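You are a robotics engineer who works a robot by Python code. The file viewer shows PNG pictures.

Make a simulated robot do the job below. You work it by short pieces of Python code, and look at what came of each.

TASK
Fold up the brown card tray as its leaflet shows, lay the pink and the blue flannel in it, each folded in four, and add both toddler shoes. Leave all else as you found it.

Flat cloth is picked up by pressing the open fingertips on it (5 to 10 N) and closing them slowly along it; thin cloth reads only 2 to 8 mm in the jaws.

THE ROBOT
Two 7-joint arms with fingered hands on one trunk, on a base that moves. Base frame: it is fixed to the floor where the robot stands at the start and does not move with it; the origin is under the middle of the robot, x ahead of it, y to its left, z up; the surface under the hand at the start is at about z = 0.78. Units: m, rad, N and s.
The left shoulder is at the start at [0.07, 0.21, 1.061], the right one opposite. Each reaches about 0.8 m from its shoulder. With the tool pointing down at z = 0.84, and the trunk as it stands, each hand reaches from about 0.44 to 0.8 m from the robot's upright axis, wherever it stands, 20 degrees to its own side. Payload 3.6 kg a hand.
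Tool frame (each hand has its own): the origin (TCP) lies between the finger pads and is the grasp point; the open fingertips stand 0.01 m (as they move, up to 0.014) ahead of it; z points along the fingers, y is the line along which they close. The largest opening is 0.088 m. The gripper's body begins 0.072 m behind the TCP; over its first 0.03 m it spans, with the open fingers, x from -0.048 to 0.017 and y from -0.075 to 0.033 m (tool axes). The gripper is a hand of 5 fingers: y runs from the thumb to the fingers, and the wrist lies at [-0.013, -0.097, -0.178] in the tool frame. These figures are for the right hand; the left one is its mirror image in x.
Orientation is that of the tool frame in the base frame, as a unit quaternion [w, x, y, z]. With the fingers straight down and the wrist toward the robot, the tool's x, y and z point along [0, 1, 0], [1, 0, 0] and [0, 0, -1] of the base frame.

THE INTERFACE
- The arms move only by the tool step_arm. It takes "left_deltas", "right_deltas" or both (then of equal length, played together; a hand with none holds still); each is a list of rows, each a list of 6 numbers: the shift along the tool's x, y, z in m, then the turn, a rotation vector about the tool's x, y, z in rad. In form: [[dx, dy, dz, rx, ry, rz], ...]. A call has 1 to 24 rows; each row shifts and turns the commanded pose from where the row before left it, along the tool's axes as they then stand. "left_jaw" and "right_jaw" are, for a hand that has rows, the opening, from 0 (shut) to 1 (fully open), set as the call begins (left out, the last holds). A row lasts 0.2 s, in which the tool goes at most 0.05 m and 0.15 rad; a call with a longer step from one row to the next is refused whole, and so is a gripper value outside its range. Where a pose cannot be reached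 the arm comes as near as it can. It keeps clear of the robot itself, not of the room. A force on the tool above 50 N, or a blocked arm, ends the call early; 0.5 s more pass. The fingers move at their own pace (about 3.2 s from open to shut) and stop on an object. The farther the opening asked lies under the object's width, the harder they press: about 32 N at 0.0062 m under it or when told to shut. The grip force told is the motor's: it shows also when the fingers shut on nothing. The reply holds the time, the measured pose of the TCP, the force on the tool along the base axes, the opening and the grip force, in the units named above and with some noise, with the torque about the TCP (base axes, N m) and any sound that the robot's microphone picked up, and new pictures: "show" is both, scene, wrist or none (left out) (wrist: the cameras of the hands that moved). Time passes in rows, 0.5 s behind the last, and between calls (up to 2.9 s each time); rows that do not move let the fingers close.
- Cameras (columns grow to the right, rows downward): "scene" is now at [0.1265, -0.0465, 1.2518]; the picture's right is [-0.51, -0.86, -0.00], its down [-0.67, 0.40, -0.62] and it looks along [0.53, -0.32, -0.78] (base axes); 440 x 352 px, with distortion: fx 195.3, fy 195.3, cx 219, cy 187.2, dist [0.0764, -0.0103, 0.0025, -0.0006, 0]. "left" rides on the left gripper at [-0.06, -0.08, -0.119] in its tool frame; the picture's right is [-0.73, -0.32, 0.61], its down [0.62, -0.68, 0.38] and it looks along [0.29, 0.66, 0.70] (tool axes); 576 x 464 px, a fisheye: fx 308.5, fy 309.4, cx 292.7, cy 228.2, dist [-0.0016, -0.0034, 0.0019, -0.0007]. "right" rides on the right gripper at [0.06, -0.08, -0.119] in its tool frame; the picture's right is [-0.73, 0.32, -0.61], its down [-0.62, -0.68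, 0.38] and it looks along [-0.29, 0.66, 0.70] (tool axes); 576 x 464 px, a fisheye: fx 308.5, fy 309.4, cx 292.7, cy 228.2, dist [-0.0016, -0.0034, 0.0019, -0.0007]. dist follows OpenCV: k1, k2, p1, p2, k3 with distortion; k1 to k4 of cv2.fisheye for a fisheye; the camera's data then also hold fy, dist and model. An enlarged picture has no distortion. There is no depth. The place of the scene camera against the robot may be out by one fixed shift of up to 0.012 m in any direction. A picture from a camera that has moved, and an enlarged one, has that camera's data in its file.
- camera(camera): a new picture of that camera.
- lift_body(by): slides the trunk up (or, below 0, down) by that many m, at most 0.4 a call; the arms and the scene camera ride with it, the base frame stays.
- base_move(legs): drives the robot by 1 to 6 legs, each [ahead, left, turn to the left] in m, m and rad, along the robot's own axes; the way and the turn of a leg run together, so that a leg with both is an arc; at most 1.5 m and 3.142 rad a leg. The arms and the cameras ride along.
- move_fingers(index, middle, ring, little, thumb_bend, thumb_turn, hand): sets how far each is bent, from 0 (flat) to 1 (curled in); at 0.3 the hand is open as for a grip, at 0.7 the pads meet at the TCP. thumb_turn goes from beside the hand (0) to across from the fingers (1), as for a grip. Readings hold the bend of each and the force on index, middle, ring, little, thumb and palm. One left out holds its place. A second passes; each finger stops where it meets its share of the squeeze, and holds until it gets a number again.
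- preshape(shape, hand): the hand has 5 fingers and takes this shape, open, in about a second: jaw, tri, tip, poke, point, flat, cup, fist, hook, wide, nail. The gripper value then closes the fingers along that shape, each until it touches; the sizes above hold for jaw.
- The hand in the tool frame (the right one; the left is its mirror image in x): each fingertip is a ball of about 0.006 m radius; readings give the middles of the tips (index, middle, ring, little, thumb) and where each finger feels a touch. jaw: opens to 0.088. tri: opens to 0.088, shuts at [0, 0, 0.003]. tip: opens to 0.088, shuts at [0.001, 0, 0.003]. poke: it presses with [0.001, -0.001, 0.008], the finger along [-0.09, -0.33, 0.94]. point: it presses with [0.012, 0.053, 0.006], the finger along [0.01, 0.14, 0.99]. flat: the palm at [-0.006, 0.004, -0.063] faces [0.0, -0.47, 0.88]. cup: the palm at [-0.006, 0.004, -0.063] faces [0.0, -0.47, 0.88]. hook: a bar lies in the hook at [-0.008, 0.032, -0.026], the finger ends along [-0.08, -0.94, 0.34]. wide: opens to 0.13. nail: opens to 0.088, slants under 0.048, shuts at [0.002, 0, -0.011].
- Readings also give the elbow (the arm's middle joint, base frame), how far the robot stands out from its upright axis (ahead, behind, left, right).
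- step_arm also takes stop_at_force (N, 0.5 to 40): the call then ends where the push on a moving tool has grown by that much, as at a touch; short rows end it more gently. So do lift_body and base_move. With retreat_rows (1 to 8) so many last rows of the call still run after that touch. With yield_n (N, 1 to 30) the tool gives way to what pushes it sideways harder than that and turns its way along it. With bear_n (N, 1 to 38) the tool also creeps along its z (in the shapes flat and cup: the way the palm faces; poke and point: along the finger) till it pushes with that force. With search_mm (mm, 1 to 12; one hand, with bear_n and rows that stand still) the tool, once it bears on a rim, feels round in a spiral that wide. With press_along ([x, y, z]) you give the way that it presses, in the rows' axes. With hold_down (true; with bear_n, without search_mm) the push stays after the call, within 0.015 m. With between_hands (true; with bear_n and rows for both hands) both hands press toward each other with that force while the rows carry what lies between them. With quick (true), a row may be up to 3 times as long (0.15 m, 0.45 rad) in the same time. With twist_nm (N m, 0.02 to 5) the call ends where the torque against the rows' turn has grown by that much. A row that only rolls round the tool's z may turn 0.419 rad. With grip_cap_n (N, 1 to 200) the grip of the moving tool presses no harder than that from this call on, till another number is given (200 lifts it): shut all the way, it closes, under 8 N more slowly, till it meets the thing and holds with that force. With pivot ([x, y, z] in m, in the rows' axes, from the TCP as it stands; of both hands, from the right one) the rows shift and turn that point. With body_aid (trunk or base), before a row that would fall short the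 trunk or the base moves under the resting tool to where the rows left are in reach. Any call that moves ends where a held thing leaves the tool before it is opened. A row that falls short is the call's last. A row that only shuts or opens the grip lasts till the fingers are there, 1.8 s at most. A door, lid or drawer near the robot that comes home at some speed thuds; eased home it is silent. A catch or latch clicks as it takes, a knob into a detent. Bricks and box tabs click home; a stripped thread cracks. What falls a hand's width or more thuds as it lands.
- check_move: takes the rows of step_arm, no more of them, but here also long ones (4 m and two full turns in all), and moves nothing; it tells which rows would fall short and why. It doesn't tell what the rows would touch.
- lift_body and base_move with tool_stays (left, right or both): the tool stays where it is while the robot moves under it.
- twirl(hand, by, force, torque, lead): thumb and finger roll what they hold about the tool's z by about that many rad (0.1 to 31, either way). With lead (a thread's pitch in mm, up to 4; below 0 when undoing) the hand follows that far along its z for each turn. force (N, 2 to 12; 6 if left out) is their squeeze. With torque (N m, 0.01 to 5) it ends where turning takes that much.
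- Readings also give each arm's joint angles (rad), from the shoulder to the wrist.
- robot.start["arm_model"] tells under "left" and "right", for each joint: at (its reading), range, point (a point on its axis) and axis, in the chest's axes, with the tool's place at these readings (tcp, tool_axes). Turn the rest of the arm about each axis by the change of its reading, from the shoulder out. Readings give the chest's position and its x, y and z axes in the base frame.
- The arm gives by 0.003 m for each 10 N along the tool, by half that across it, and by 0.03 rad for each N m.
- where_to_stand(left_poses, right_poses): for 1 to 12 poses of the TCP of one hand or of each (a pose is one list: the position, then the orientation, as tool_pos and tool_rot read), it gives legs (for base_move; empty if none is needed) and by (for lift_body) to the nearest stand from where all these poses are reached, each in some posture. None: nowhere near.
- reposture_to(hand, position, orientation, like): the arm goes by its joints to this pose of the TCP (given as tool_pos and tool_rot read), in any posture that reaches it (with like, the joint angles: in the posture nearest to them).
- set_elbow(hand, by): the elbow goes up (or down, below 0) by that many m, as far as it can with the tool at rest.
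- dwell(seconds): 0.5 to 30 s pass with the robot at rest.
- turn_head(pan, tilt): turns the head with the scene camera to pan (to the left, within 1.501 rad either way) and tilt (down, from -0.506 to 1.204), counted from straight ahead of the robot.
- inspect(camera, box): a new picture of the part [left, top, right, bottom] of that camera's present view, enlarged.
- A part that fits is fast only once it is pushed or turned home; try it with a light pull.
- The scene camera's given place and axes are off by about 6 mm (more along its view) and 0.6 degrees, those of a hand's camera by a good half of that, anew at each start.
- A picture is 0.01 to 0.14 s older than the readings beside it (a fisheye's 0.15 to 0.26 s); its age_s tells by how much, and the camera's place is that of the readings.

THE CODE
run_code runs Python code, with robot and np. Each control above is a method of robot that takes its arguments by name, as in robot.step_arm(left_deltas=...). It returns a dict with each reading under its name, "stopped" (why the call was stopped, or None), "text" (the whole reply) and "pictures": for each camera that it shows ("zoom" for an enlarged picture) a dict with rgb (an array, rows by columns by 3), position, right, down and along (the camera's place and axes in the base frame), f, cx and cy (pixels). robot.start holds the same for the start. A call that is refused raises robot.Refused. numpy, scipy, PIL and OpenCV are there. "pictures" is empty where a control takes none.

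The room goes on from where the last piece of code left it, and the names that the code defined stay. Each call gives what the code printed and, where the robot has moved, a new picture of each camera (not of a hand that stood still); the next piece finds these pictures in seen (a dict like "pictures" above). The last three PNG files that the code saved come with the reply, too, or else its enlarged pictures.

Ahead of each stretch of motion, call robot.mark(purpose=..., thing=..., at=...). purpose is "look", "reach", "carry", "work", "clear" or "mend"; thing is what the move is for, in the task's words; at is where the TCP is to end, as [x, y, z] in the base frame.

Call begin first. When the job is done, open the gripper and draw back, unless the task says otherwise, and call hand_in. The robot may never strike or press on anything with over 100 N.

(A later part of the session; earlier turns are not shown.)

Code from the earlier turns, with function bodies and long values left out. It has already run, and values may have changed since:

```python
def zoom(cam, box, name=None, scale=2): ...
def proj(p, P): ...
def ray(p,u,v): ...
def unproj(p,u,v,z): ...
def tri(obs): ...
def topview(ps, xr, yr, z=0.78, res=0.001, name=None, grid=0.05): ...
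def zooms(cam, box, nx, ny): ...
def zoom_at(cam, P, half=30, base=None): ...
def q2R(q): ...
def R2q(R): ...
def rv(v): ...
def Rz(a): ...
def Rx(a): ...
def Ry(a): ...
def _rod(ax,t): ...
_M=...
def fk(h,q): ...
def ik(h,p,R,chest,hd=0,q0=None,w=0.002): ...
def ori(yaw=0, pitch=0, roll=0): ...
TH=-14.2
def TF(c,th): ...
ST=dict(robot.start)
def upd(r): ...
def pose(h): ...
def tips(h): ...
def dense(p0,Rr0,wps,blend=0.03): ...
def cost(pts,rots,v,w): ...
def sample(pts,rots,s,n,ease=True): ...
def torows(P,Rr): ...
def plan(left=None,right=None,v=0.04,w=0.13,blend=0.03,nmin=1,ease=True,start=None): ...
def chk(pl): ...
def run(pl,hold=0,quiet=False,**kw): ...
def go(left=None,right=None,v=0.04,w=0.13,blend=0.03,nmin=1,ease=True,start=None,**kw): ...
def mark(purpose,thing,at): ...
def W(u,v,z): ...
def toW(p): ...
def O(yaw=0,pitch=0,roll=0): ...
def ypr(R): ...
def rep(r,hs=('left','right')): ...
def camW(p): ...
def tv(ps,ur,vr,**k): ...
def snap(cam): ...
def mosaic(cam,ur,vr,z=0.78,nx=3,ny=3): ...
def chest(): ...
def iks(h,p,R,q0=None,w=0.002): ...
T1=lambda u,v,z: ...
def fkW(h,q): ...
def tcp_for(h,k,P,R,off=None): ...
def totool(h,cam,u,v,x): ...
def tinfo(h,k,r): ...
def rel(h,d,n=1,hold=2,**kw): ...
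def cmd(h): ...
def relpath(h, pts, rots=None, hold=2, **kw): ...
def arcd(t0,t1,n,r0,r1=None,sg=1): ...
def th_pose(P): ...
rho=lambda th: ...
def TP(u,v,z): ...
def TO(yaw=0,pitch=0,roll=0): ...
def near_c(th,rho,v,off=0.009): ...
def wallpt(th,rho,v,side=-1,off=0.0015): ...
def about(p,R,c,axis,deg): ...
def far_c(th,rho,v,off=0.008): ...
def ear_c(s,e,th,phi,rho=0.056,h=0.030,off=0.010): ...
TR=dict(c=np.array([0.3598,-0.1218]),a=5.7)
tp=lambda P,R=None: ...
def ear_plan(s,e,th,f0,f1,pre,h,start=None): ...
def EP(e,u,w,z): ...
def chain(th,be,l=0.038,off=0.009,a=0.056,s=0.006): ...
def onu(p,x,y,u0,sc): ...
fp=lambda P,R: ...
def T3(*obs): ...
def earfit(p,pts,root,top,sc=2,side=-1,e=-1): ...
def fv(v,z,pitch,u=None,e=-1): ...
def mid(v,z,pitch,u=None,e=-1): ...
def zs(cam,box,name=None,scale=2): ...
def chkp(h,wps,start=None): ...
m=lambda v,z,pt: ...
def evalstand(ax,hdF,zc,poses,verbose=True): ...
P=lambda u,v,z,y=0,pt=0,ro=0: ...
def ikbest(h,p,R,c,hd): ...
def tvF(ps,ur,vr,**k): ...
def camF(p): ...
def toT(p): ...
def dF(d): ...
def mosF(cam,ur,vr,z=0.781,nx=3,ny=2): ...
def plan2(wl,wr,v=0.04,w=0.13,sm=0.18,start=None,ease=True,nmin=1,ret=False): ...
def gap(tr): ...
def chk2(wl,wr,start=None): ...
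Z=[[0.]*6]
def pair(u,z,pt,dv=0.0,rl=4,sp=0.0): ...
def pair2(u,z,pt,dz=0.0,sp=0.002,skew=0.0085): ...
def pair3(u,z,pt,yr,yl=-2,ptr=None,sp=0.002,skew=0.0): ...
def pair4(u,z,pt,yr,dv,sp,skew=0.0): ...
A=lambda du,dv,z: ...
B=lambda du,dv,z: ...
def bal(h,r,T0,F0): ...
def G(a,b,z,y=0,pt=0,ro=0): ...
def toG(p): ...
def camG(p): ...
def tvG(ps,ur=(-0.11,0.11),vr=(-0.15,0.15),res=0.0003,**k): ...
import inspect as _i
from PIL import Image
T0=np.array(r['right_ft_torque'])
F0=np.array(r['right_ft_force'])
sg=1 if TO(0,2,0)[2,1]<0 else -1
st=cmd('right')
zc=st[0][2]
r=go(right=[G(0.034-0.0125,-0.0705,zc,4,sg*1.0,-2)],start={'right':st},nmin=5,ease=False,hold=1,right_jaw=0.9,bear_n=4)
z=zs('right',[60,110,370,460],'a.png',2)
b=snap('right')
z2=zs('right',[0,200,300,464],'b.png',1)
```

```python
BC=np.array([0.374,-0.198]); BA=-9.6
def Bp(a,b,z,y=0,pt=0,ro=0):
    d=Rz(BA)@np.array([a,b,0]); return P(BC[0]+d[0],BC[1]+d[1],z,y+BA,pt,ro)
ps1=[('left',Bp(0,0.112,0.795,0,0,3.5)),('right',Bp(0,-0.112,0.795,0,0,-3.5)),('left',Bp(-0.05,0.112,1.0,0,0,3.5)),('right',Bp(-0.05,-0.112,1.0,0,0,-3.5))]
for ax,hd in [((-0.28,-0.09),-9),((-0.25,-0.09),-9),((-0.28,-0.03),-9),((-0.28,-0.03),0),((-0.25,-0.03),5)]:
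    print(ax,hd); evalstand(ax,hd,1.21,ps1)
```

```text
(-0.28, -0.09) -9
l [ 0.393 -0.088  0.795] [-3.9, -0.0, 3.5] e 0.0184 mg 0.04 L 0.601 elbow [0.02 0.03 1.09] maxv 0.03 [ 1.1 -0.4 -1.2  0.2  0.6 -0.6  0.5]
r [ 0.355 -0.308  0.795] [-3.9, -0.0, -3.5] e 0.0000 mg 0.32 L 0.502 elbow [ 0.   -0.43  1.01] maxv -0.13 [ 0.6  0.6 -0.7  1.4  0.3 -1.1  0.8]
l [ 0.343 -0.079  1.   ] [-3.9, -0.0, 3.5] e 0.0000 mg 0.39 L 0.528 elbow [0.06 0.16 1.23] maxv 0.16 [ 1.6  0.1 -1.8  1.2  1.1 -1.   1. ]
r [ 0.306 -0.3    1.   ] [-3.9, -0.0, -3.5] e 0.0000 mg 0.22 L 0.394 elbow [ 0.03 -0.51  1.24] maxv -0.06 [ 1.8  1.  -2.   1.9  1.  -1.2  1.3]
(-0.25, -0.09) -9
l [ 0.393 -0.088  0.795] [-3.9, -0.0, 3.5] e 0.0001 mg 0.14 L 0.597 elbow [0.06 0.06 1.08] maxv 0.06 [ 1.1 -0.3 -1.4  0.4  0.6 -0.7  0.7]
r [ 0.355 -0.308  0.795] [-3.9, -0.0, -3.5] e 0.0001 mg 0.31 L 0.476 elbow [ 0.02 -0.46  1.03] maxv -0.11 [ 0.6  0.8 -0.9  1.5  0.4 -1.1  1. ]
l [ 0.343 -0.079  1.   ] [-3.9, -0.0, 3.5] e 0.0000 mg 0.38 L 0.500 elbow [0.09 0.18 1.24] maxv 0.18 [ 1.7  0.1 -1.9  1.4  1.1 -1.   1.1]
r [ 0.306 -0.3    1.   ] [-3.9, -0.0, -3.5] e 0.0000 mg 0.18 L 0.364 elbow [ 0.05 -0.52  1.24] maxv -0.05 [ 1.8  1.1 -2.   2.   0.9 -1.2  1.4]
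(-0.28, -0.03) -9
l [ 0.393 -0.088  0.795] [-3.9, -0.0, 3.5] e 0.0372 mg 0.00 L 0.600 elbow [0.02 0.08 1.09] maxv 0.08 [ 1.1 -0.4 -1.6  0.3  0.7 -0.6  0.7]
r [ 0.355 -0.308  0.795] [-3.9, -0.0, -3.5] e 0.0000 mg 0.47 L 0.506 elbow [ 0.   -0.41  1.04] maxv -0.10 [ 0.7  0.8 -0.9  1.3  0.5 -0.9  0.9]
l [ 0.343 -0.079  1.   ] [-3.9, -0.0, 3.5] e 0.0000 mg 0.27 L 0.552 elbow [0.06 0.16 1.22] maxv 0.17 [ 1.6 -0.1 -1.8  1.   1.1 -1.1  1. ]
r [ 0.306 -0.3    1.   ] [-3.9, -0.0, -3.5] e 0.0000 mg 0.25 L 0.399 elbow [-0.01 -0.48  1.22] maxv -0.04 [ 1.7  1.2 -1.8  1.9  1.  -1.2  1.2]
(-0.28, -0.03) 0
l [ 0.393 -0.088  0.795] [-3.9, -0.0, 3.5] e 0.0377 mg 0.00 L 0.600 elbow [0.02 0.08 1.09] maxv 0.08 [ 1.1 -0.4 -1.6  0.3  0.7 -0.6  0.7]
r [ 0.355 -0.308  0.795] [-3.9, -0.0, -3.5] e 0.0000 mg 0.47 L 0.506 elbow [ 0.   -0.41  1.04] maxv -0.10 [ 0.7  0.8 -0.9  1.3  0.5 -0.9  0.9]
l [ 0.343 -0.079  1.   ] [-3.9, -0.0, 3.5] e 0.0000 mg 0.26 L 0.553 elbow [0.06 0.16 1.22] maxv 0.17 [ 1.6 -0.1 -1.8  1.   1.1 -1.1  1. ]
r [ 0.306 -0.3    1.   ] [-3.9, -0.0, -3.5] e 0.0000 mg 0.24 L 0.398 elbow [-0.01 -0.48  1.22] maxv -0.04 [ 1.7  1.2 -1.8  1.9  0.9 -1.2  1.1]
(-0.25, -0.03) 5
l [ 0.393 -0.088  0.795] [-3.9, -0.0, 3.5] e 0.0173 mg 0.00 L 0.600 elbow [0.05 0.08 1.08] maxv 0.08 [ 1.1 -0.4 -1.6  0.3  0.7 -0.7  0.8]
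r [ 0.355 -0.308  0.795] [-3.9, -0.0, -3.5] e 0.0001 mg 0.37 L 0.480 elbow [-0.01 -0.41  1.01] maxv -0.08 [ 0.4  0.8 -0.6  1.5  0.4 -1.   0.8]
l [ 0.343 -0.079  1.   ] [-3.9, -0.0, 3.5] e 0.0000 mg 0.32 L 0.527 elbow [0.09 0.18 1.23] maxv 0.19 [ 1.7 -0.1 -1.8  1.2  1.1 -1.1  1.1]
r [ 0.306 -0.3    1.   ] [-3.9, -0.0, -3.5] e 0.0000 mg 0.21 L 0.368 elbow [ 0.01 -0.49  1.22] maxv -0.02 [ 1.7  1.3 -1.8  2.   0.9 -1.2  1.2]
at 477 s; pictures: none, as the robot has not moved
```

```python
def ps2(vc,yw,u0=-0.14,u1=0.13):
    out=[]
    for (u,z,pt) in [(u0,0.845,0),(u1,0.798,15)]:
        for h,s in (('left',1),('right',-1)):
            d=Rz(yw)@np.array([0,s*0.112,0]); out.append((h,P(u+d[0],vc+d[1],z,yw,pt,3.5*s)))
    return out
best=[]
for au in (-0.42,-0.48,-0.54,-0.6):
  for av in (-0.04,0.02):
    for hd in (10,20,30):
      for zc in (1.13,1.21,1.29):
        o=evalstand((au,av),hd,zc,ps2(0.26,5),verbose=False)
        best.append((round(o[:,0].max(),4),round(o[:,1].min(),2),round(o[:,2].max(),3),round(o[::2,3].max(),2),au,av,hd,zc))
for b_ in sorted(best,key=lambda x:(x[0]>0.002,-x[1]))[:20]: print(b_)
```

```text
(np.float64(0.0003), np.float64(0.12), np.float64(0.599), np.float64(0.54), -0.42, 0.02, 30, 1.29)
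(np.float64(0.0004), np.float64(0.11), np.float64(0.6), np.float64(0.54), -0.42, 0.02, 20, 1.29)
(np.float64(0.0005), np.float64(0.1), np.float64(0.6), np.float64(0.54), -0.42, 0.02, 10, 1.29)
(np.float64(0.0001), np.float64(0.0), np.float64(0.566), np.float64(0.55), -0.42, 0.02, 10, 1.21)
(np.float64(0.0001), np.float64(0.0), np.float64(0.565), np.float64(0.55), -0.42, 0.02, 20, 1.21)
(np.float64(0.0001), np.float64(0.0), np.float64(0.565), np.float64(0.55), -0.42, 0.02, 30, 1.21)
(np.float64(0.1112), np.float64(0.1), np.float64(0.601), np.float64(0.5), -0.6, 0.02, 10, 1.29)
(np.float64(0.1107), np.float64(0.1), np.float64(0.601), np.float64(0.5), -0.6, 0.02, 20, 1.29)
(np.float64(0.1102), np.float64(0.1), np.float64(0.601), np.float64(0.5), -0.6, 0.02, 30, 1.29)
(np.float64(0.0715), np.float64(0.09), np.float64(0.601), np.float64(0.52), -0.54, 0.02, 10, 1.29)
(np.float64(0.071), np.float64(0.09), np.float64(0.601), np.float64(0.52), -0.54, 0.02, 20, 1.29)
(np.float64(0.0705), np.float64(0.09), np.float64(0.601), np.float64(0.52), -0.54, 0.02, 30, 1.29)
(np.float64(0.1346), np.float64(0.05), np.float64(0.601), np.float64(0.46), -0.6, -0.04, 10, 1.29)
(np.float64(0.1341), np.float64(0.05), np.float64(0.601), np.float64(0.46), -0.6, -0.04, 20, 1.29)
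(np.float64(0.1336), np.float64(0.05), np.float64(0.601), np.float64(0.46), -0.6, -0.04, 30, 1.29)
(np.float64(0.0334), np.float64(0.04), np.float64(0.601), np.float64(0.53), -0.48, 0.02, 30, 1.29)
(np.float64(0.0343), np.float64(0.03), np.float64(0.601), np.float64(0.53), -0.48, 0.02, 10, 1.29)
(np.float64(0.0338), np.float64(0.03), np.float64(0.601), np.float64(0.53), -0.48, 0.02, 20, 1.29)
(np.float64(0.0595), np.float64(0.02), np.float64(0.601), np.float64(0.48), -0.48, -0.04, 20, 1.29)
(np.float64(0.096), np.float64(0.02), np.float64(0.601), np.float64(0.47), -0.54, -0.04, 10, 1.29)
at 477 s; pictures: none, as the robot has not moved
```

```python
print(chest(),TH)
print(iks('right',*pose('right'),q0=ST['right_joint angles'])[:3], ST['right_joint angles'])
```

```text
(array([-0.0659, -0.1569,  1.21  ]), np.float64(10.026761414789405)) -14.2
(array([ 0.565 ,  1.1721, -1.2511,  2.0436,  0.2692, -1.0263,  1.3929]), np.float64(1.6719541917907667e-05), np.float64(0.38745174387166803)) [1.058, 1.175, -1.829, 2.051, 0.255, -0.981, 1.62]
at 477 s; pictures: none, as the robot has not moved
```

```python
src=_i.getsource(evalstand).replace("hd=np.radians(hdF+TR['a']+TH)","hd=(hdF+TR['a']+TH)")
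exec(src)
for ax,hd in [((-0.28,-0.09),-9),((-0.28,-0.09),-20),((-0.26,-0.09),-9),((-0.28,-0.03),-15),((-0.28,-0.03),-25)]:
    print(ax,hd); evalstand(ax,hd,1.21,ps1)
best=[]
for au in (-0.40,-0.44,-0.48):
  for av in (-0.04,0.02):
    for hd in (10,20,30,40):
      for zc in (1.21,1.27):
        o=evalstand((au,av),hd,zc,ps2(0.26,5),verbose=False)
        best.append([float(x) for x in (round(o[:,0].max(),4),round(o[:,1].min(),2),round(o[:,2].max(),3),round(o[::2,3].max(),2),au,av,hd,zc)])
for b_ in sorted(best,key=lambda x:(x[0]>0.002,-x[1]))[:14]: print(b_)
```

```text
(-0.28, -0.09) -9
l [ 0.393 -0.088  0.795] [-3.9, -0.0, 3.5] e 0.0000 mg 0.48 L 0.562 elbow [0.08 0.11 1.04] maxv 0.12 [ 0.9  0.2 -1.1  0.9  0.4 -0.9  0.8]
r [ 0.355 -0.308  0.795] [-3.9, -0.0, -3.5] e 0.0001 mg 0.48 L 0.558 elbow [-0.   -0.4   1.04] maxv -0.19 [ 1.   0.3 -1.2  1.   0.5 -0.9  0.8]
l [ 0.343 -0.079  1.   ] [-3.9, -0.0, 3.5] e 0.0000 mg 0.34 L 0.461 elbow [0.12 0.19 1.25] maxv 0.20 [ 1.8  0.5 -1.9  1.6  1.1 -1.1  1.3]
r [ 0.306 -0.3    1.   ] [-3.9, -0.0, -3.5] e 0.0000 mg 0.34 L 0.457 elbow [ 0.01 -0.48  1.25] maxv -0.10 [ 1.8  0.5 -1.9  1.6  1.1 -1.1  1.3]
(-0.28, -0.09) -20
l [ 0.393 -0.088  0.795] [-3.9, -0.0, 3.5] e 0.0001 mg 0.39 L 0.524 elbow [0.1  0.14 1.03] maxv 0.15 [ 0.8  0.5 -1.1  1.2  0.4 -1.   0.9]
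r [ 0.355 -0.308  0.795] [-3.9, -0.0, -3.5] e 0.0001 mg 0.27 L 0.596 elbow [-0.01 -0.34  1.08] maxv -0.26 [ 1.1 -0.1 -1.3  0.4  0.7 -0.7  0.7]
l [ 0.343 -0.079  1.   ] [-3.9, -0.0, 3.5] e 0.0000 mg 0.28 L 0.420 elbow [0.14 0.2  1.25] maxv 0.21 [ 1.8  0.8 -2.   1.8  1.  -1.1  1.3]
r [ 0.306 -0.3    1.   ] [-3.9, -0.0, -3.5] e 0.0000 mg 0.38 L 0.499 elbow [-0.02 -0.46  1.24] maxv -0.13 [ 1.7  0.2 -1.9  1.4  1.1 -1.   1.1]
(-0.26, -0.09) -9
l [ 0.393 -0.088  0.795] [-3.9, -0.0, 3.5] e 0.0001 mg 0.47 L 0.545 elbow [0.1  0.14 1.05] maxv 0.14 [ 1.   0.3 -1.4  1.1  0.5 -0.9  1. ]
r [ 0.355 -0.308  0.795] [-3.9, -0.0, -3.5] e 0.0000 mg 0.42 L 0.540 elbow [ 0.   -0.42  1.03] maxv -0.17 [ 0.9  0.3 -1.1  1.1  0.4 -1.   0.9]
l [ 0.343 -0.079  1.   ] [-3.9, -0.0, 3.5] e 0.0000 mg 0.33 L 0.443 elbow [0.13 0.19 1.26] maxv 0.21 [ 1.8  0.5 -2.   1.7  1.1 -1.1  1.3]
r [ 0.306 -0.3    1.   ] [-3.9, -0.0, -3.5] e 0.0000 mg 0.33 L 0.437 elbow [ 0.02 -0.49  1.26] maxv -0.09 [ 1.8  0.6 -2.   1.7  1.1 -1.1  1.3]
(-0.28, -0.03) -15
l [ 0.393 -0.088  0.795] [-3.9, -0.0, 3.5] e 0.0001 mg 0.43 L 0.562 elbow [0.1  0.13 1.04] maxv 0.14 [ 0.9  0.2 -1.1  0.9  0.4 -1.   0.9]
r [ 0.355 -0.308  0.795] [-3.9, -0.0, -3.5] e 0.0000 mg 0.57 L 0.580 elbow [-0.02 -0.34  1.06] maxv -0.19 [ 1.   0.2 -1.3  0.7  0.6 -0.8  0.6]
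l [ 0.343 -0.079  1.   ] [-3.9, -0.0, 3.5] e 0.0000 mg 0.32 L 0.463 elbow [0.14 0.2  1.26] maxv 0.21 [ 1.8  0.5 -2.   1.6  1.1 -1.1  1.4]
r [ 0.306 -0.3    1.   ] [-3.9, -0.0, -3.5] e 0.0000 mg 0.39 L 0.481 elbow [-0.03 -0.44  1.23] maxv -0.09 [ 1.7  0.5 -1.8  1.5  1.1 -1.   1.1]
(-0.28, -0.03) -25
l [ 0.393 -0.088  0.795] [-3.9, -0.0, 3.5] e 0.0000 mg 0.32 L 0.528 elbow [0.11 0.15 1.02] maxv 0.16 [ 0.8  0.5 -0.9  1.2  0.3 -1.1  0.9]
r [ 0.355 -0.308  0.795] [-3.9, -0.0, -3.5] e 0.0123 mg 0.15 L 0.601 elbow [-0.02 -0.27  1.09] maxv -0.27 [ 1.1 -0.3 -0.8  0.2  0.4 -0.6  0.3]
l [ 0.343 -0.079  1.   ] [-3.9, -0.0, 3.5] e 0.0000 mg 0.26 L 0.425 elbow [0.17 0.21 1.26] maxv 0.22 [ 1.8  0.8 -2.   1.8  1.  -1.2  1.4]
r [ 0.306 -0.3    1.   ] [-3.9, -0.0, -3.5] e 0.0000 mg 0.41 L 0.519 elbow [-0.05 -0.42  1.22] maxv -0.12 [ 1.6  0.2 -1.8  1.3  1.1 -1.   0.9]
[0.0001, 0.1, 0.572, 0.55, -0.4, 0.02, 10.0, 1.27]
[0.0013, 0.1, 0.601, 0.54, -0.44, 0.02, 20.0, 1.27]
[0.0004, 0.09, 0.6, 0.54, -0.44, 0.02, 10.0, 1.27]
[0.0001, 0.06, 0.568, 0.54, -0.4, 0.02, 20.0, 1.27]
[0.0012, 0.02, 0.601, 0.54, -0.4, 0.02, 30.0, 1.27]
[0.0001, 0.01, 0.584, 0.49, -0.4, -0.04, 20.0, 1.27]
[0.0001, 0.0, 0.546, 0.55, -0.4, 0.02, 10.0, 1.21]
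[0.0003, 0.0, 0.542, 0.55, -0.4, 0.02, 20.0, 1.21]
[0.0001, 0.0, 0.575, 0.55, -0.44, 0.02, 10.0, 1.21]
[0.0001, 0.0, 0.578, 0.55, -0.44, 0.02, 20.0, 1.21]
[0.0289, 0.09, 0.601, 0.53, -0.44, 0.02, 30.0, 1.27]
[0.0292, 0.09, 0.601, 0.53, -0.48, 0.02, 20.0, 1.27]
[0.0576, 0.08, 0.601, 0.52, -0.48, 0.02, 30.0, 1.27]
[0.0574, 0.07, 0.601, 0.51, -0.44, 0.02, 40.0, 1.27]
at 477 s; pictures: none, as the robot has not moved
```

```python
print(np.round(_M['right']['rg'],2).tolist()); print(np.round(_M['left']['rg'],2).tolist())
def ps2(vc,yw,u0=-0.14,u1=0.12,p0=0,toe=0,z0=0.845):
    out=[]
    for (u,z,pt) in [(u0,z0,p0),(u1,0.798,15)]:
        for h,s in (('left',1),('right',-1)):
            d=Rz(yw)@np.array([0,s*0.112,0]); out.append((h,P(u+d[0],vc+(u-u1)*np.tan(np.radians(yw))+d[1],z,yw-toe*s,pt,3.5*s)))
    return out
for ax,hd,zc,kw in [((-0.44,0.02),18,1.21,dict(vc=0.26,yw=5)),((-0.46,0.02),18,1.21,dict(vc=0.26,yw=12,p0=-15,toe=6)),((-0.48,0.02),18,1.18,dict(vc=0.26,yw=12,p0=-15,toe=6,u1=0.10))]:
    print(ax,hd,zc,kw); evalstand(ax,hd,zc,ps2(**kw))
```

```text
[[-1.15, 2.97], [-0.4, 2.57], [-2.57, 2.57], [0.03, 2.51], [-2.86, 2.86], [-1.41, 1.41], [-3.0, 3.0]]
[[-1.15, 2.97], [-0.4, 2.57], [-2.57, 2.57], [0.03, 2.51], [-2.86, 2.86], [-1.41, 1.41], [-3.0, 3.0]]
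(-0.44, 0.02) 18 1.21 {'vc': 0.26, 'yw': 5}
l [-0.15   0.349  0.845] [10.7, -0.0, 3.5] e 0.0001 mg 0.17 L 0.287 elbow [-0.47  0.52  1.08] maxv 0.55 [ 0.3  1.2 -0.9  2.3  0.3 -1.1  1. ]
r [-0.13   0.126  0.845] [10.7, -0.0, -3.5] e 0.0001 mg 0.03 L 0.341 elbow [-0.44 -0.07  0.95] maxv 0.14 [-0.4 -0.4 -0.7  2.1 -1.  -1.4  0.5]
l [0.11  0.372 0.798] [11.6, 15.0, 3.5] e 0.0000 mg 0.49 L 0.561 elbow [-0.21  0.41  1.09] maxv 0.41 [ 1.2  0.4 -1.5  0.9  1.1 -0.9  0.4]
r [0.13  0.148 0.798] [9.8, 15.0, -3.5] e 0.0001 mg 0.00 L 0.540 elbow [-0.16 -0.02  0.98] maxv 0.11 [ 0.6 -0.3 -0.2  1.1 -0.3 -1.4  0.5]
(-0.46, 0.02) 18 1.21 {'vc': 0.26, 'yw': 12, 'p0': -15, 'toe': 6}
l [-0.163  0.314  0.845] [10.8, -15.0, 3.5] e 0.0000 mg 0.13 L 0.276 elbow [-0.55  0.46  1.01] maxv 0.54 [-0.2  0.9 -0.6  2.4 -0.2 -1.   0.9]
r [-0.117  0.095  0.845] [24.6, -15.0, -3.5] e 0.0000 mg 0.27 L 0.311 elbow [-0.44 -0.16  0.92] maxv 0.15 [-0.4 -0.  -0.6  2.2 -0.8 -1.1  0.5]
l [0.097 0.37  0.798] [12.6, 15.0, 3.5] e 0.0001 mg 0.43 L 0.567 elbow [-0.23  0.4   1.08] maxv 0.40 [ 1.1  0.3 -1.3  0.9  1.  -1.   0.4]
r [0.143 0.15  0.798] [22.8, 15.0, -3.5] e 0.0001 mg 0.15 L 0.562 elbow [-0.1  -0.08  1.03] maxv 0.08 [ 0.9  0.1 -0.8  0.9  0.4 -1.3  0.6]
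(-0.48, 0.02) 18 1.18 {'vc': 0.26, 'yw': 12, 'p0': -15, 'toe': 6, 'u1': 0.1}
l [-0.163  0.319  0.845] [10.8, -15.0, 3.5] e 0.0000 mg 0.10 L 0.267 elbow [-0.54  0.48  0.99] maxv 0.54 [-0.   1.  -0.7  2.4 -0.  -1.1  0.9]
r [-0.117  0.099  0.845] [24.6, -15.0, -3.5] e 0.0000 mg 0.22 L 0.300 elbow [-0.45 -0.14  0.89] maxv 0.14 [-0.4 -0.1 -0.6  2.3 -0.7 -1.2  0.4]
l [0.077 0.37  0.798] [12.6, 15.0, 3.5] e 0.0001 mg 0.38 L 0.556 elbow [-0.25  0.41  1.06] maxv 0.42 [ 1.1  0.4 -1.4  1.   1.  -1.   0.4]
r [0.123 0.15  0.798] [22.8, 15.0, -3.5] e 0.0000 mg 0.04 L 0.551 elbow [-0.12 -0.08  0.99] maxv 0.09 [ 0.8  0.1 -0.7  1.   0.3 -1.4  0.6]
at 477 s; pictures: none, as the robot has not moved
```

```python
def baseF():
    x,y,h=ST['robot x, y, heading']; return toT([x,y,0])[:2], np.degrees(h)-TH-TR['a']
def legto(ax,hd):
    a0,h0=baseF(); d=(Rz(-h0)@np.array([ax[0]-a0[0],ax[1]-a0[1],0]))[:2]; th=np.radians(hd-h0)
    V=np.eye(2) if abs(th)<1e-4 else np.array([[np.sin(th),-(1-np.cos(th))],[1-np.cos(th),np.sin(th)]])/th
    x=np.linalg.solve(V,d); return [float(x[0]),float(x[1]),float(th)]
def Rb(a,l,z,y=0,pt=0,ro=0):
    a0,h0=baseF(); d=Rz(h0)@np.array([a,l,0]); return P(a0[0]+d[0],a0[1]+d[1],z,y+h0,pt,ro)
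print(baseF(), legto((-0.28,-0.09),-9.6))
st={'right':cmd('right')}
wr=[G(0.0215,-0.0705,0.83,4,0,-2),G(0.0215,-0.066,0.875,6,0,-2),Rb(0.50,-0.17,0.92,3,-5,-3)]
wl=[Rb(0.50,0.15,0.92,-3,-5,3)]
chkp('right',wr); chkp('left',wl)
print(toT(wr[-1][0]),toT(wl[-1][0]))
```

```text
(array([-0.3878, -0.0142]), np.float64(18.526761414789405)) [0.10260758026938865, -0.08480993728080187, -0.49090459461097363]
every row is in reach
right 
every row is in reach
left 
[ 0.1403 -0.0165  0.92  ] [0.0386 0.2869 0.92  ]
at 477 s; pictures: scene
```

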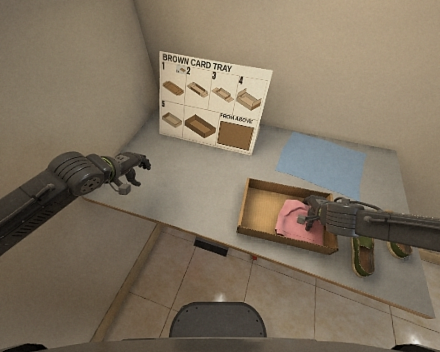

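```python
wr[-1]=Rb(0.49,-0.22,0.92,3,-5,-3)
mark('clear','pink flannel',wr[-1][0])
r=go(left=wl,right=wr,start=st,left_jaw=0.55)
mark('reach','blue flannel',Bp(0,-0.112,0.80)[0])
r=upd(robot.base_move(legs=[legto((-0.28,-0.09),-9.6)])); print(r['stopped'],baseF(),ST['chest position'])
ms=mosF('scene',(0.19,0.56),(-0.40,0.01),nx=2,ny=2)
tvF(ms,(0.17,0.58),(-0.42,0.03),res=0.0004,name='c.png',z=0.781,grid=0.05)
zs('scene',[150,150,290,262],'a.png',2)
```

```text
t 479.2 stopped: None
  left W [0.3692 0.1705 0.9205] ypr [21.1, -4.7, 3.1] F [ 0.2 -0.5 -0.6] w 0.0488 g 0.0 ff [0.0, 0.0, 0.1, 0.0, 0.0, 0.0]
  right W [ 0.5116 -0.1718  0.9208] ypr [27.4, -5.4, -3.0] F [ 0.2 -0.1 -0.2] w 0.0779 g 0.1 ff [0.1, 0.0, 0.0, 0.1, 0.0, 0.0]
  >> left joints allow a turn about the tool's z of: [2.967, 0.0] | right joints allow a turn about the tool's z of: [0.349, -3.142]
None (array([-0.2841, -0.0878]), np.float64(-9.94924100321251)) [0.0294, -0.2503, 1.2113]
at 481 s; pictures: scene, right, left, c.png, a.png
```

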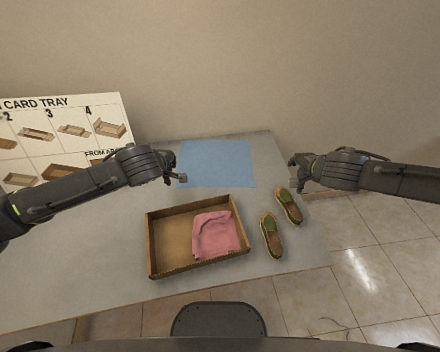

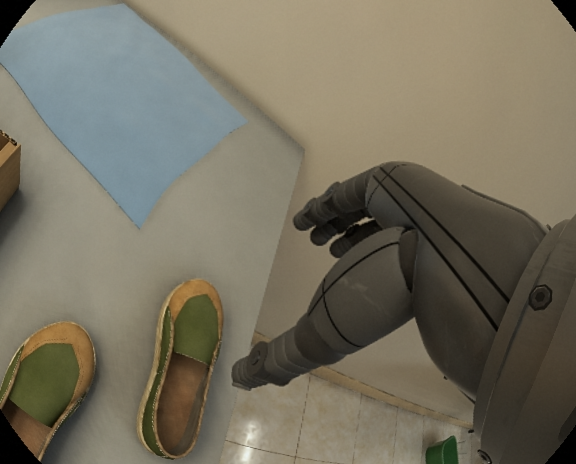

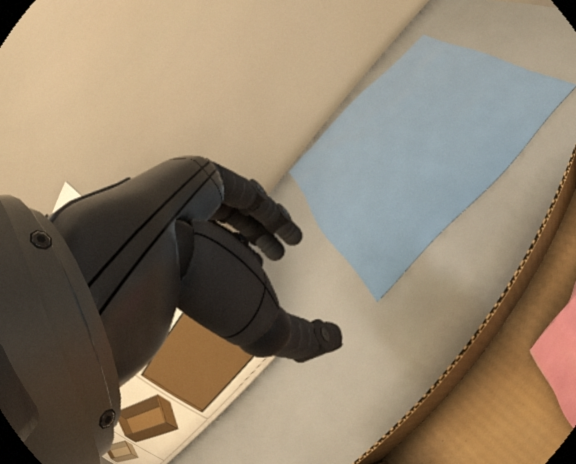

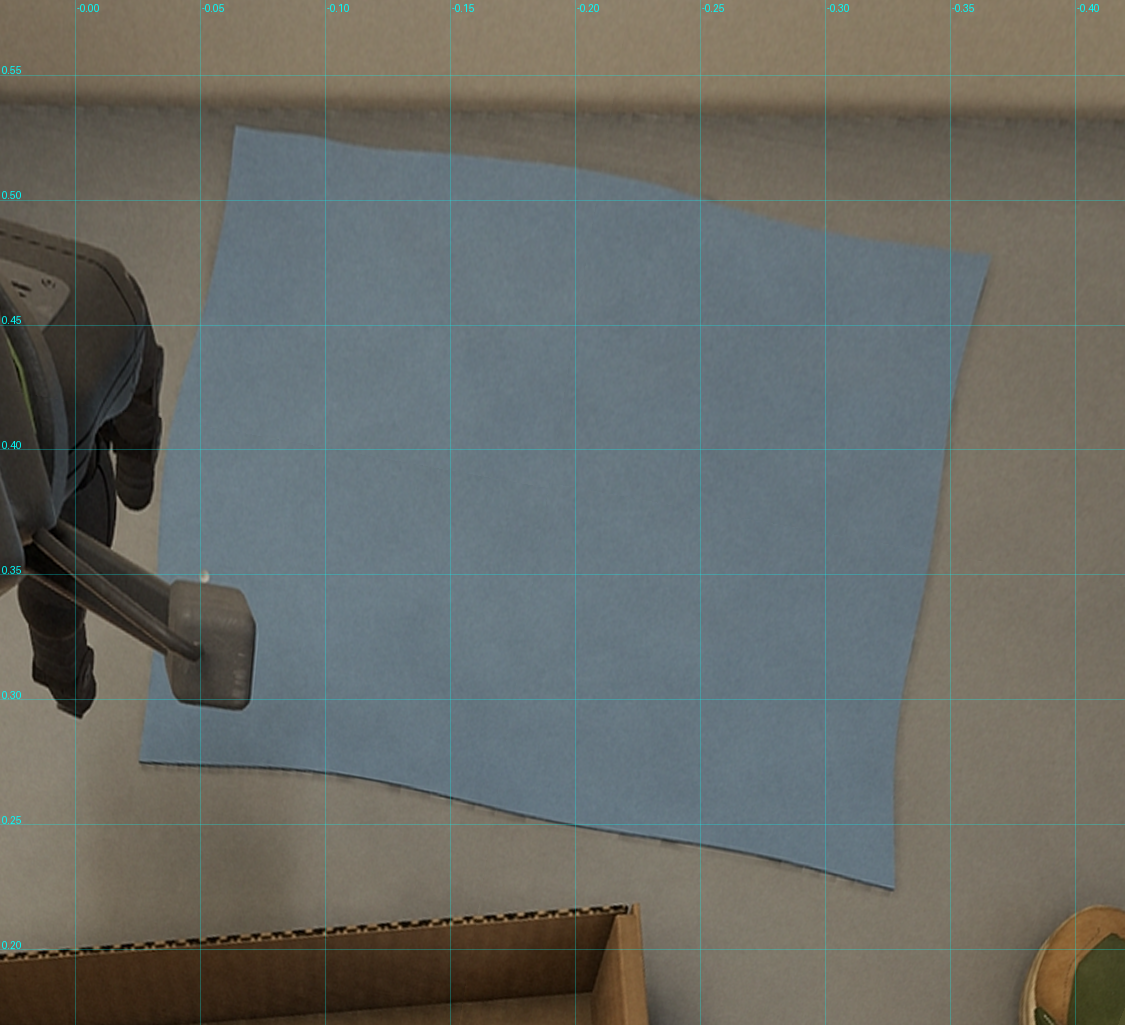

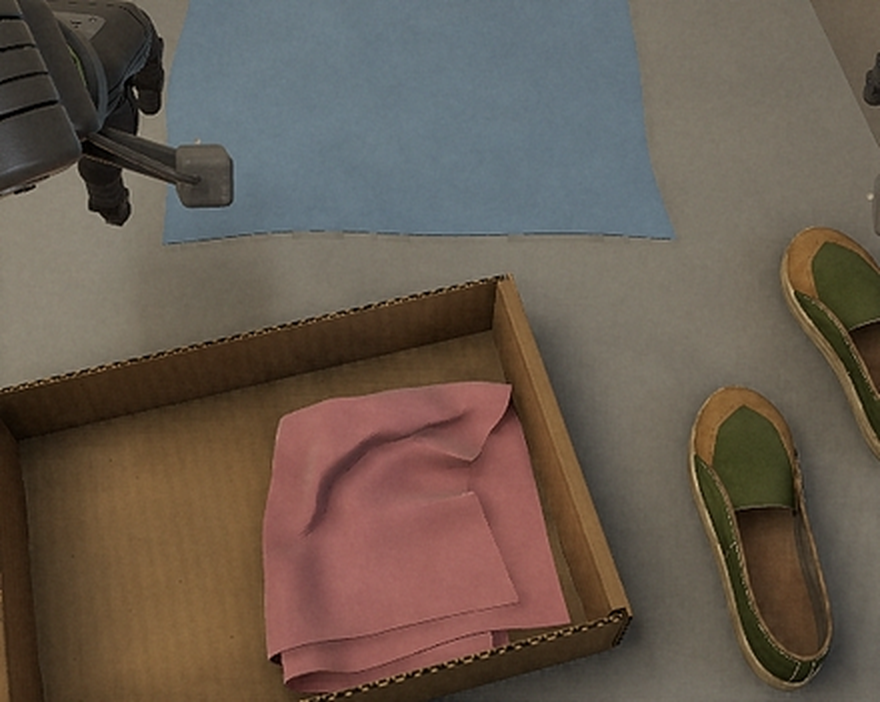

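```python
mr=mosF('right',(0.21,0.54),(-0.38,-0.01),nx=2,ny=2); ml=mosF('left',(0.21,0.54),(-0.38,-0.01),nx=2,ny=2)
tvF(mr,(0.17,0.58),(-0.42,0.03),res=0.0005,name='a.png',z=0.781,grid=0.05)
tvF(ml,(0.17,0.58),(-0.42,0.03),res=0.0005,name='b.png',z=0.781,grid=0.05)
print(ST['left_joint angles'],ST['right_joint angles'])
```

```text
[0.836, 0.813, -1.138, 2.121, 0.412, -1.41, 1.105] [1.319, 1.105, -1.717, 2.175, 0.504, -1.093, 1.318]
at 481 s; pictures: a.png, b.png
```

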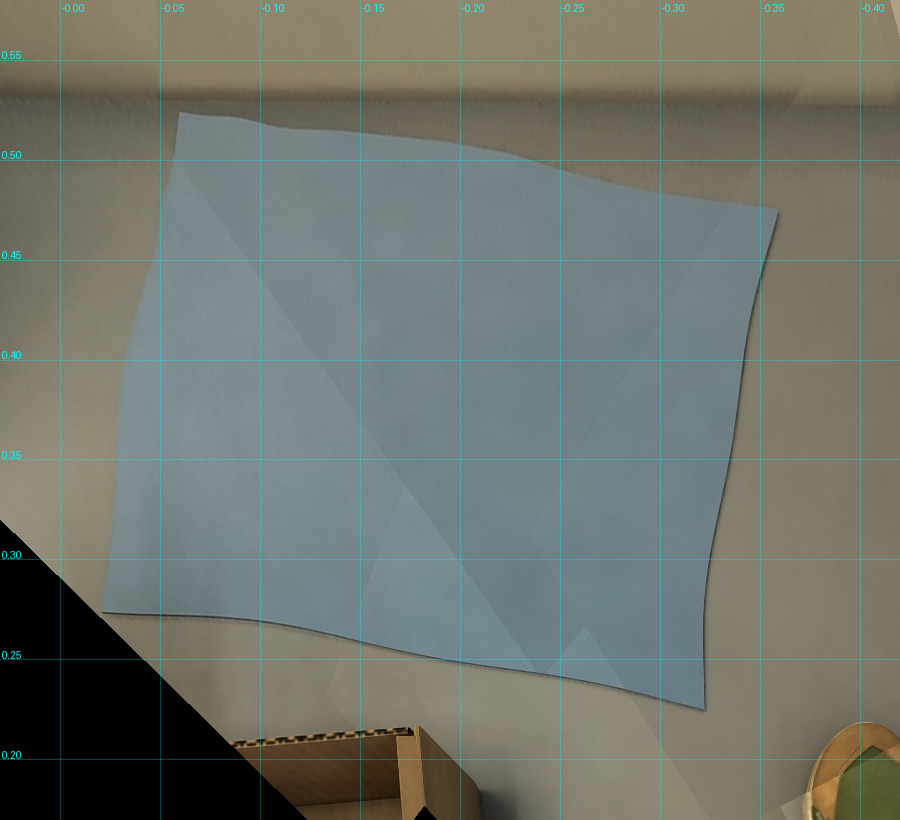

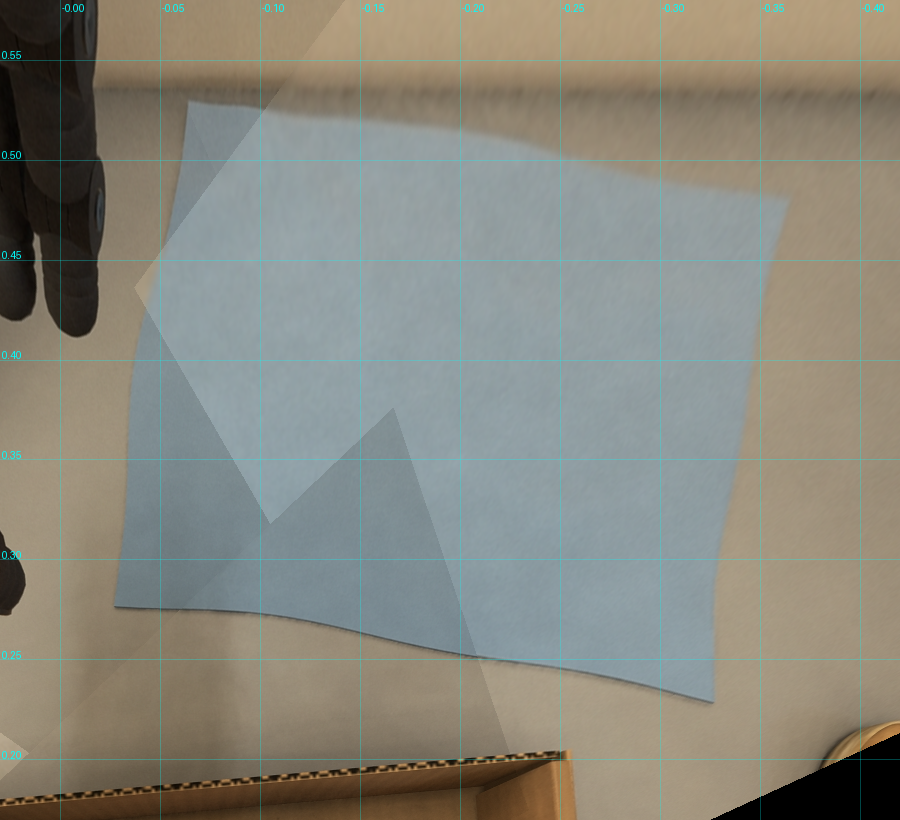

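```python
BC=np.array([0.3783,-0.1895]); BA=-9.6; HB=0.112; TOE=5
def bp(z,a=0,pt=0): return Bp(a,HB,z,-TOE,pt,3.5),Bp(a,-HB,z,TOE,pt,-3.5)
seq=[bp(0.875,-0.035,-4),bp(0.83),bp(0.803)]
wl=[s[0] for s in seq]; wr=[s[1] for s in seq]
q=chk2(wl,wr)
pl,tr=plan2(wl,wr,ret=True); print(len(pl['left']),gap(tr))
print(np.round(toT(tr['left'][0]),3))
```

```text
every row is in reach
8 [np.float64(0.192), np.float64(0.178), np.float64(0.15), np.float64(0.121), np.float64(0.093), np.float64(0.065), np.float64(0.049), np.float64(0.048), np.float64(0.048)]
[[ 0.236 -0.031  0.92 ]
 [ 0.249 -0.035  0.915]
 [ 0.274 -0.043  0.906]
 [ 0.3   -0.052  0.897]
 [ 0.325 -0.061  0.888]
 [ 0.351 -0.069  0.878]
 [ 0.377 -0.076  0.856]
 [ 0.397 -0.079  0.823]
 [ 0.397 -0.079  0.803]]
at 481 s; pictures: scene
```

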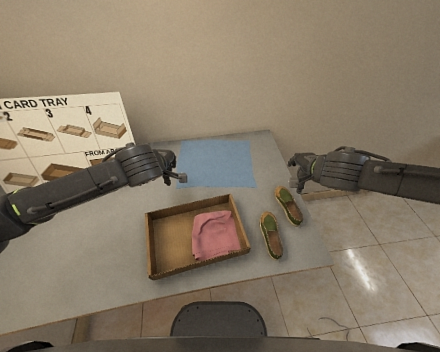

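```python
mark('reach','blue flannel',bp(0.792)[1][0])
r=run(pl,hold=2,left_jaw=0.55,right_jaw=0.55)
TF={h:(np.array(r[h+'_ft_torque']),np.array(r[h+'_ft_force'])) for h in ('left','right')}
a,b=bp(0.7925); r=go(left=[a],right=[b],v=0.008,quiet=True)
r=run({'left':Z*7,'right':Z*7},bear_n=9)
for h in TF: bal(h,r,*TF[h])
print(toT(pose('left')[0]),toT(pose('right')[0]))
```

```text
t 483.8 stopped: None
  left W [ 0.7626 -0.1567  0.803 ] ypr [-9.1, -0.2, 3.4] F [-0.3 -0.4 -0.2] w 0.0488 g 0.1 ff [0.1, 0.0, 0.0, 0.0, 0.0, 0.0]
  right W [ 0.7476 -0.3803  0.8029] ypr [1.1, 0.1, -3.6] F [ 0.1 -0.1  0. ] w 0.0468 g 0.0 ff [0.0, 0.0, 0.0, 0.1, 0.1, 0.0]
  >> left joints allow a turn about the tool's z of: [0.873, -0.873] | right joints allow a turn about the tool's z of: [0.873, -0.349]
t 486.4 stopped: None
  left W [ 0.7622 -0.1578  0.7899] ypr [-8.6, -0.1, 3.2] F [0.7 0.5 9.3] w 0.0482 g 0.1 ff [0.0, 0.0, 0.0, 0.0, 0.0, 0.0]
  right W [ 0.7468 -0.3811  0.7903] ypr [1.1, -0.2, -3.5] F [ 1.  -0.9  9.4] w 0.0493 g 0.0 ff [0.0, 0.1, 0.0, 0.0, 0.1, 0.0]
  >> left joints allow a turn about the tool's z of: [0.524, -0.873] | right joints allow a turn about the tool's z of: [0.698, -0.349]
left F tool [ 1.6  0.9 -9.4] T tool [-0.     0.022 -0.02 ] centre of pressure y 0.0000 x 0.0024 [0.786  0.7877 0.791  0.8013 0.7881]
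right F tool [-1.4  0.9 -9.3] T tool [0.051 0.04  0.017] centre of pressure y -0.0055 x 0.0042 [0.7862 0.7878 0.7913 0.8035 0.7868]
[ 0.3968 -0.0792  0.7899] [ 0.3593 -0.3     0.7903]
at 486 s; pictures: scene, right, left
```

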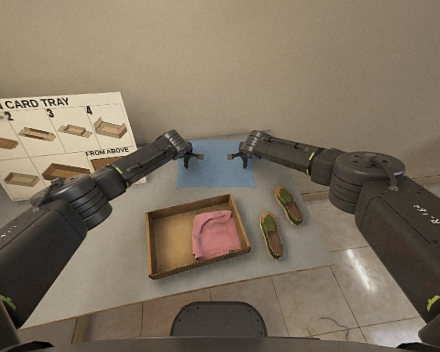

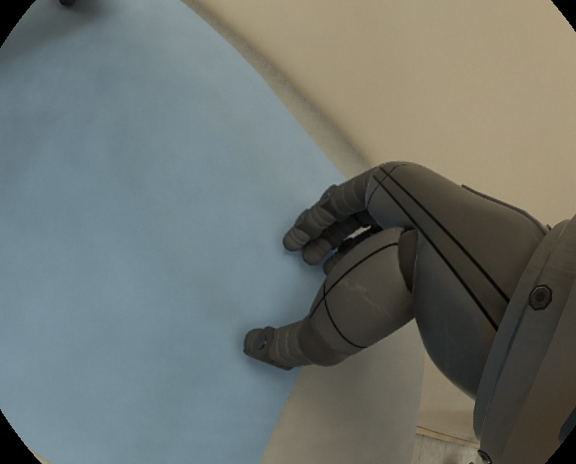

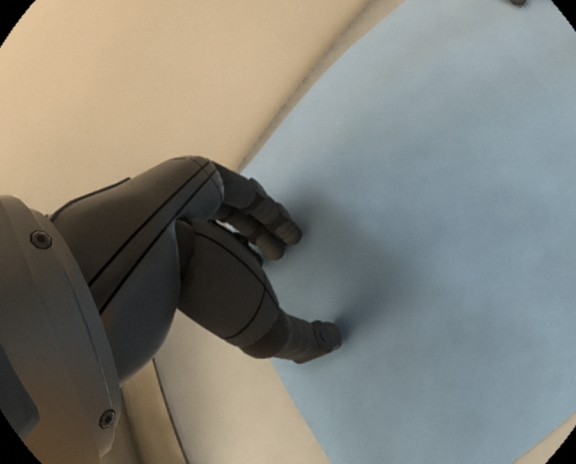

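```python
mark('work','blue flannel',pose('right')[0])
r=run({'left':Z*10,'right':Z*10},bear_n=9,left_jaw=0.0,right_jaw=0.0)
for h in TF: bal(h,r,*TF[h])
ms=mosF('scene',(0.19,0.56),(-0.40,0.01),nx=2,ny=2)
tvF(ms,(0.17,0.58),(-0.42,0.03),res=0.0005,name='c.png',z=0.781,grid=0.05)
```

```text
t 491.1 stopped: None
  left W [ 0.7621 -0.1587  0.7908] ypr [-8.7, -0.2, 3.4] F [-0.1 -1.3  9.2] w 0.0 g 31.5 ff [0.0, 0.0, 0.1, 0.0, 0.0, 0.0]
  right W [ 0.7462 -0.3809  0.7899] ypr [1.2, -0.4, -3.5] F [-1.6 -0.3  9.2] w 0.0 g 32.1 ff [0.0, 0.0, 0.0, 0.0, 0.1, 0.1]
  >> left joints allow a turn about the tool's z of: [0.524, -0.873] | right joints allow a turn about the tool's z of: [0.698, -0.349]
left F tool [-0.3  0.4 -9.4] T tool [ 0.058  0.031 -0.026] centre of pressure y -0.0062 x 0.0032 [0.7874 0.7871 0.7914 0.8027 0.7888]
right F tool [-0.8 -1.6 -9.2] T tool [-0.081  0.05  -0.005] centre of pressure y 0.0089 x 0.0054 [0.7868 0.7929 0.7894 0.802  0.7938]
at 491 s; pictures: scene, right, left, c.png
```

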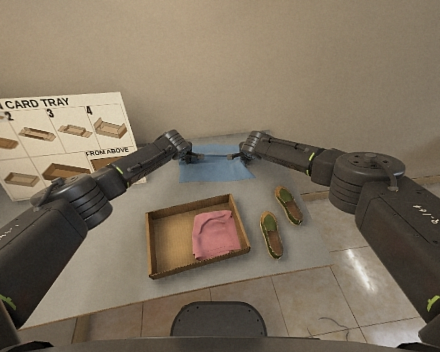

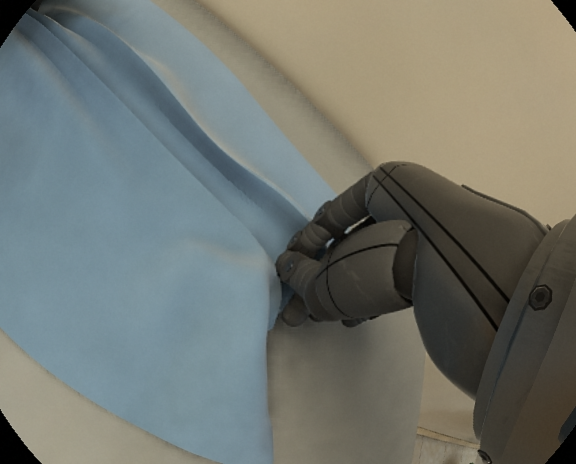

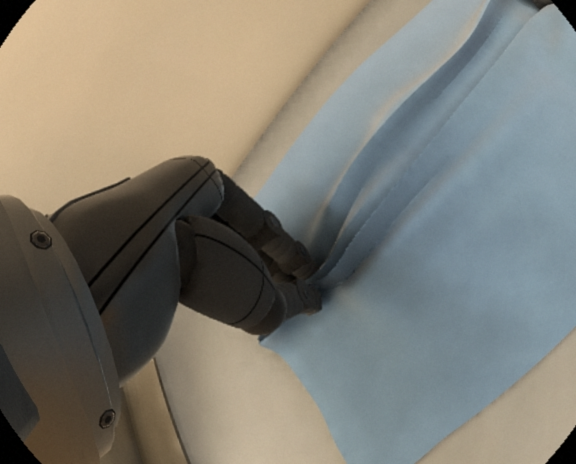

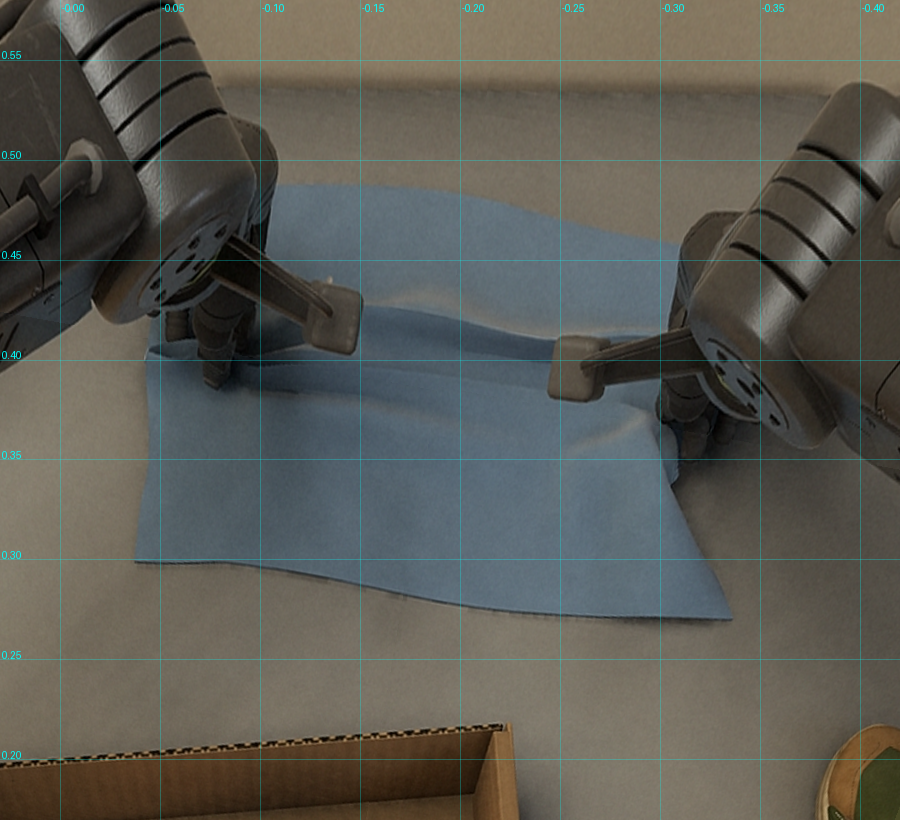

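```python
print(ST['right_fingertips'],ST['right_bend']); print(ST['left_fingertips'],ST['left_bend'])
z=zs('right',[200,170,400,370],'a.png',2); z2=zs('left',[210,190,410,390],'b.png',2)
mr=mosF('right',(0.25,0.50),(-0.36,-0.03),nx=2,ny=2); ml=mosF('left',(0.25,0.50),(-0.36,-0.03),nx=2,ny=2)
tvF(mr,(0.22,0.54),(-0.40,0.0),res=0.0005,name='c.png',z=0.781,grid=0.05)
tvF(ml,(0.22,0.54),(-0.40,0.0),res=0.0005,name='d.png',z=0.781,grid=0.05)
A=Image.open('c.png');B=Image.open('d.png'); C=Image.new('RGB',(A.width*2,A.height)); C.paste(B,(0,0)); C.paste(A,(A.width,0)); C.save('c.png')
Image.open('a.png').save('a.png');Image.open('b.png').save('b.png');C.save('c.png')
```

```text
[[0.0022, 0.0122, 0.0031], [-0.0077, -0.0118, -0.0026], [-0.0228, 0.001, 0.0019], [-0.0357, 0.0018, -0.0099], [0.0055, 0.0091, -0.0042]] [0.65, 0.77, 0.71, 0.72, 0.83, 1.0]
[[-0.0049, 0.0008, 0.0031], [0.0091, 0.0023, 0.0043], [0.0232, -0.0007, 0.0008], [0.035, -0.0007, -0.0098], [0.0012, -0.0104, 0.002]] [0.71, 0.71, 0.72, 0.72, 0.67, 1.0]
at 491 s; pictures: a.png, b.png, c.png
```

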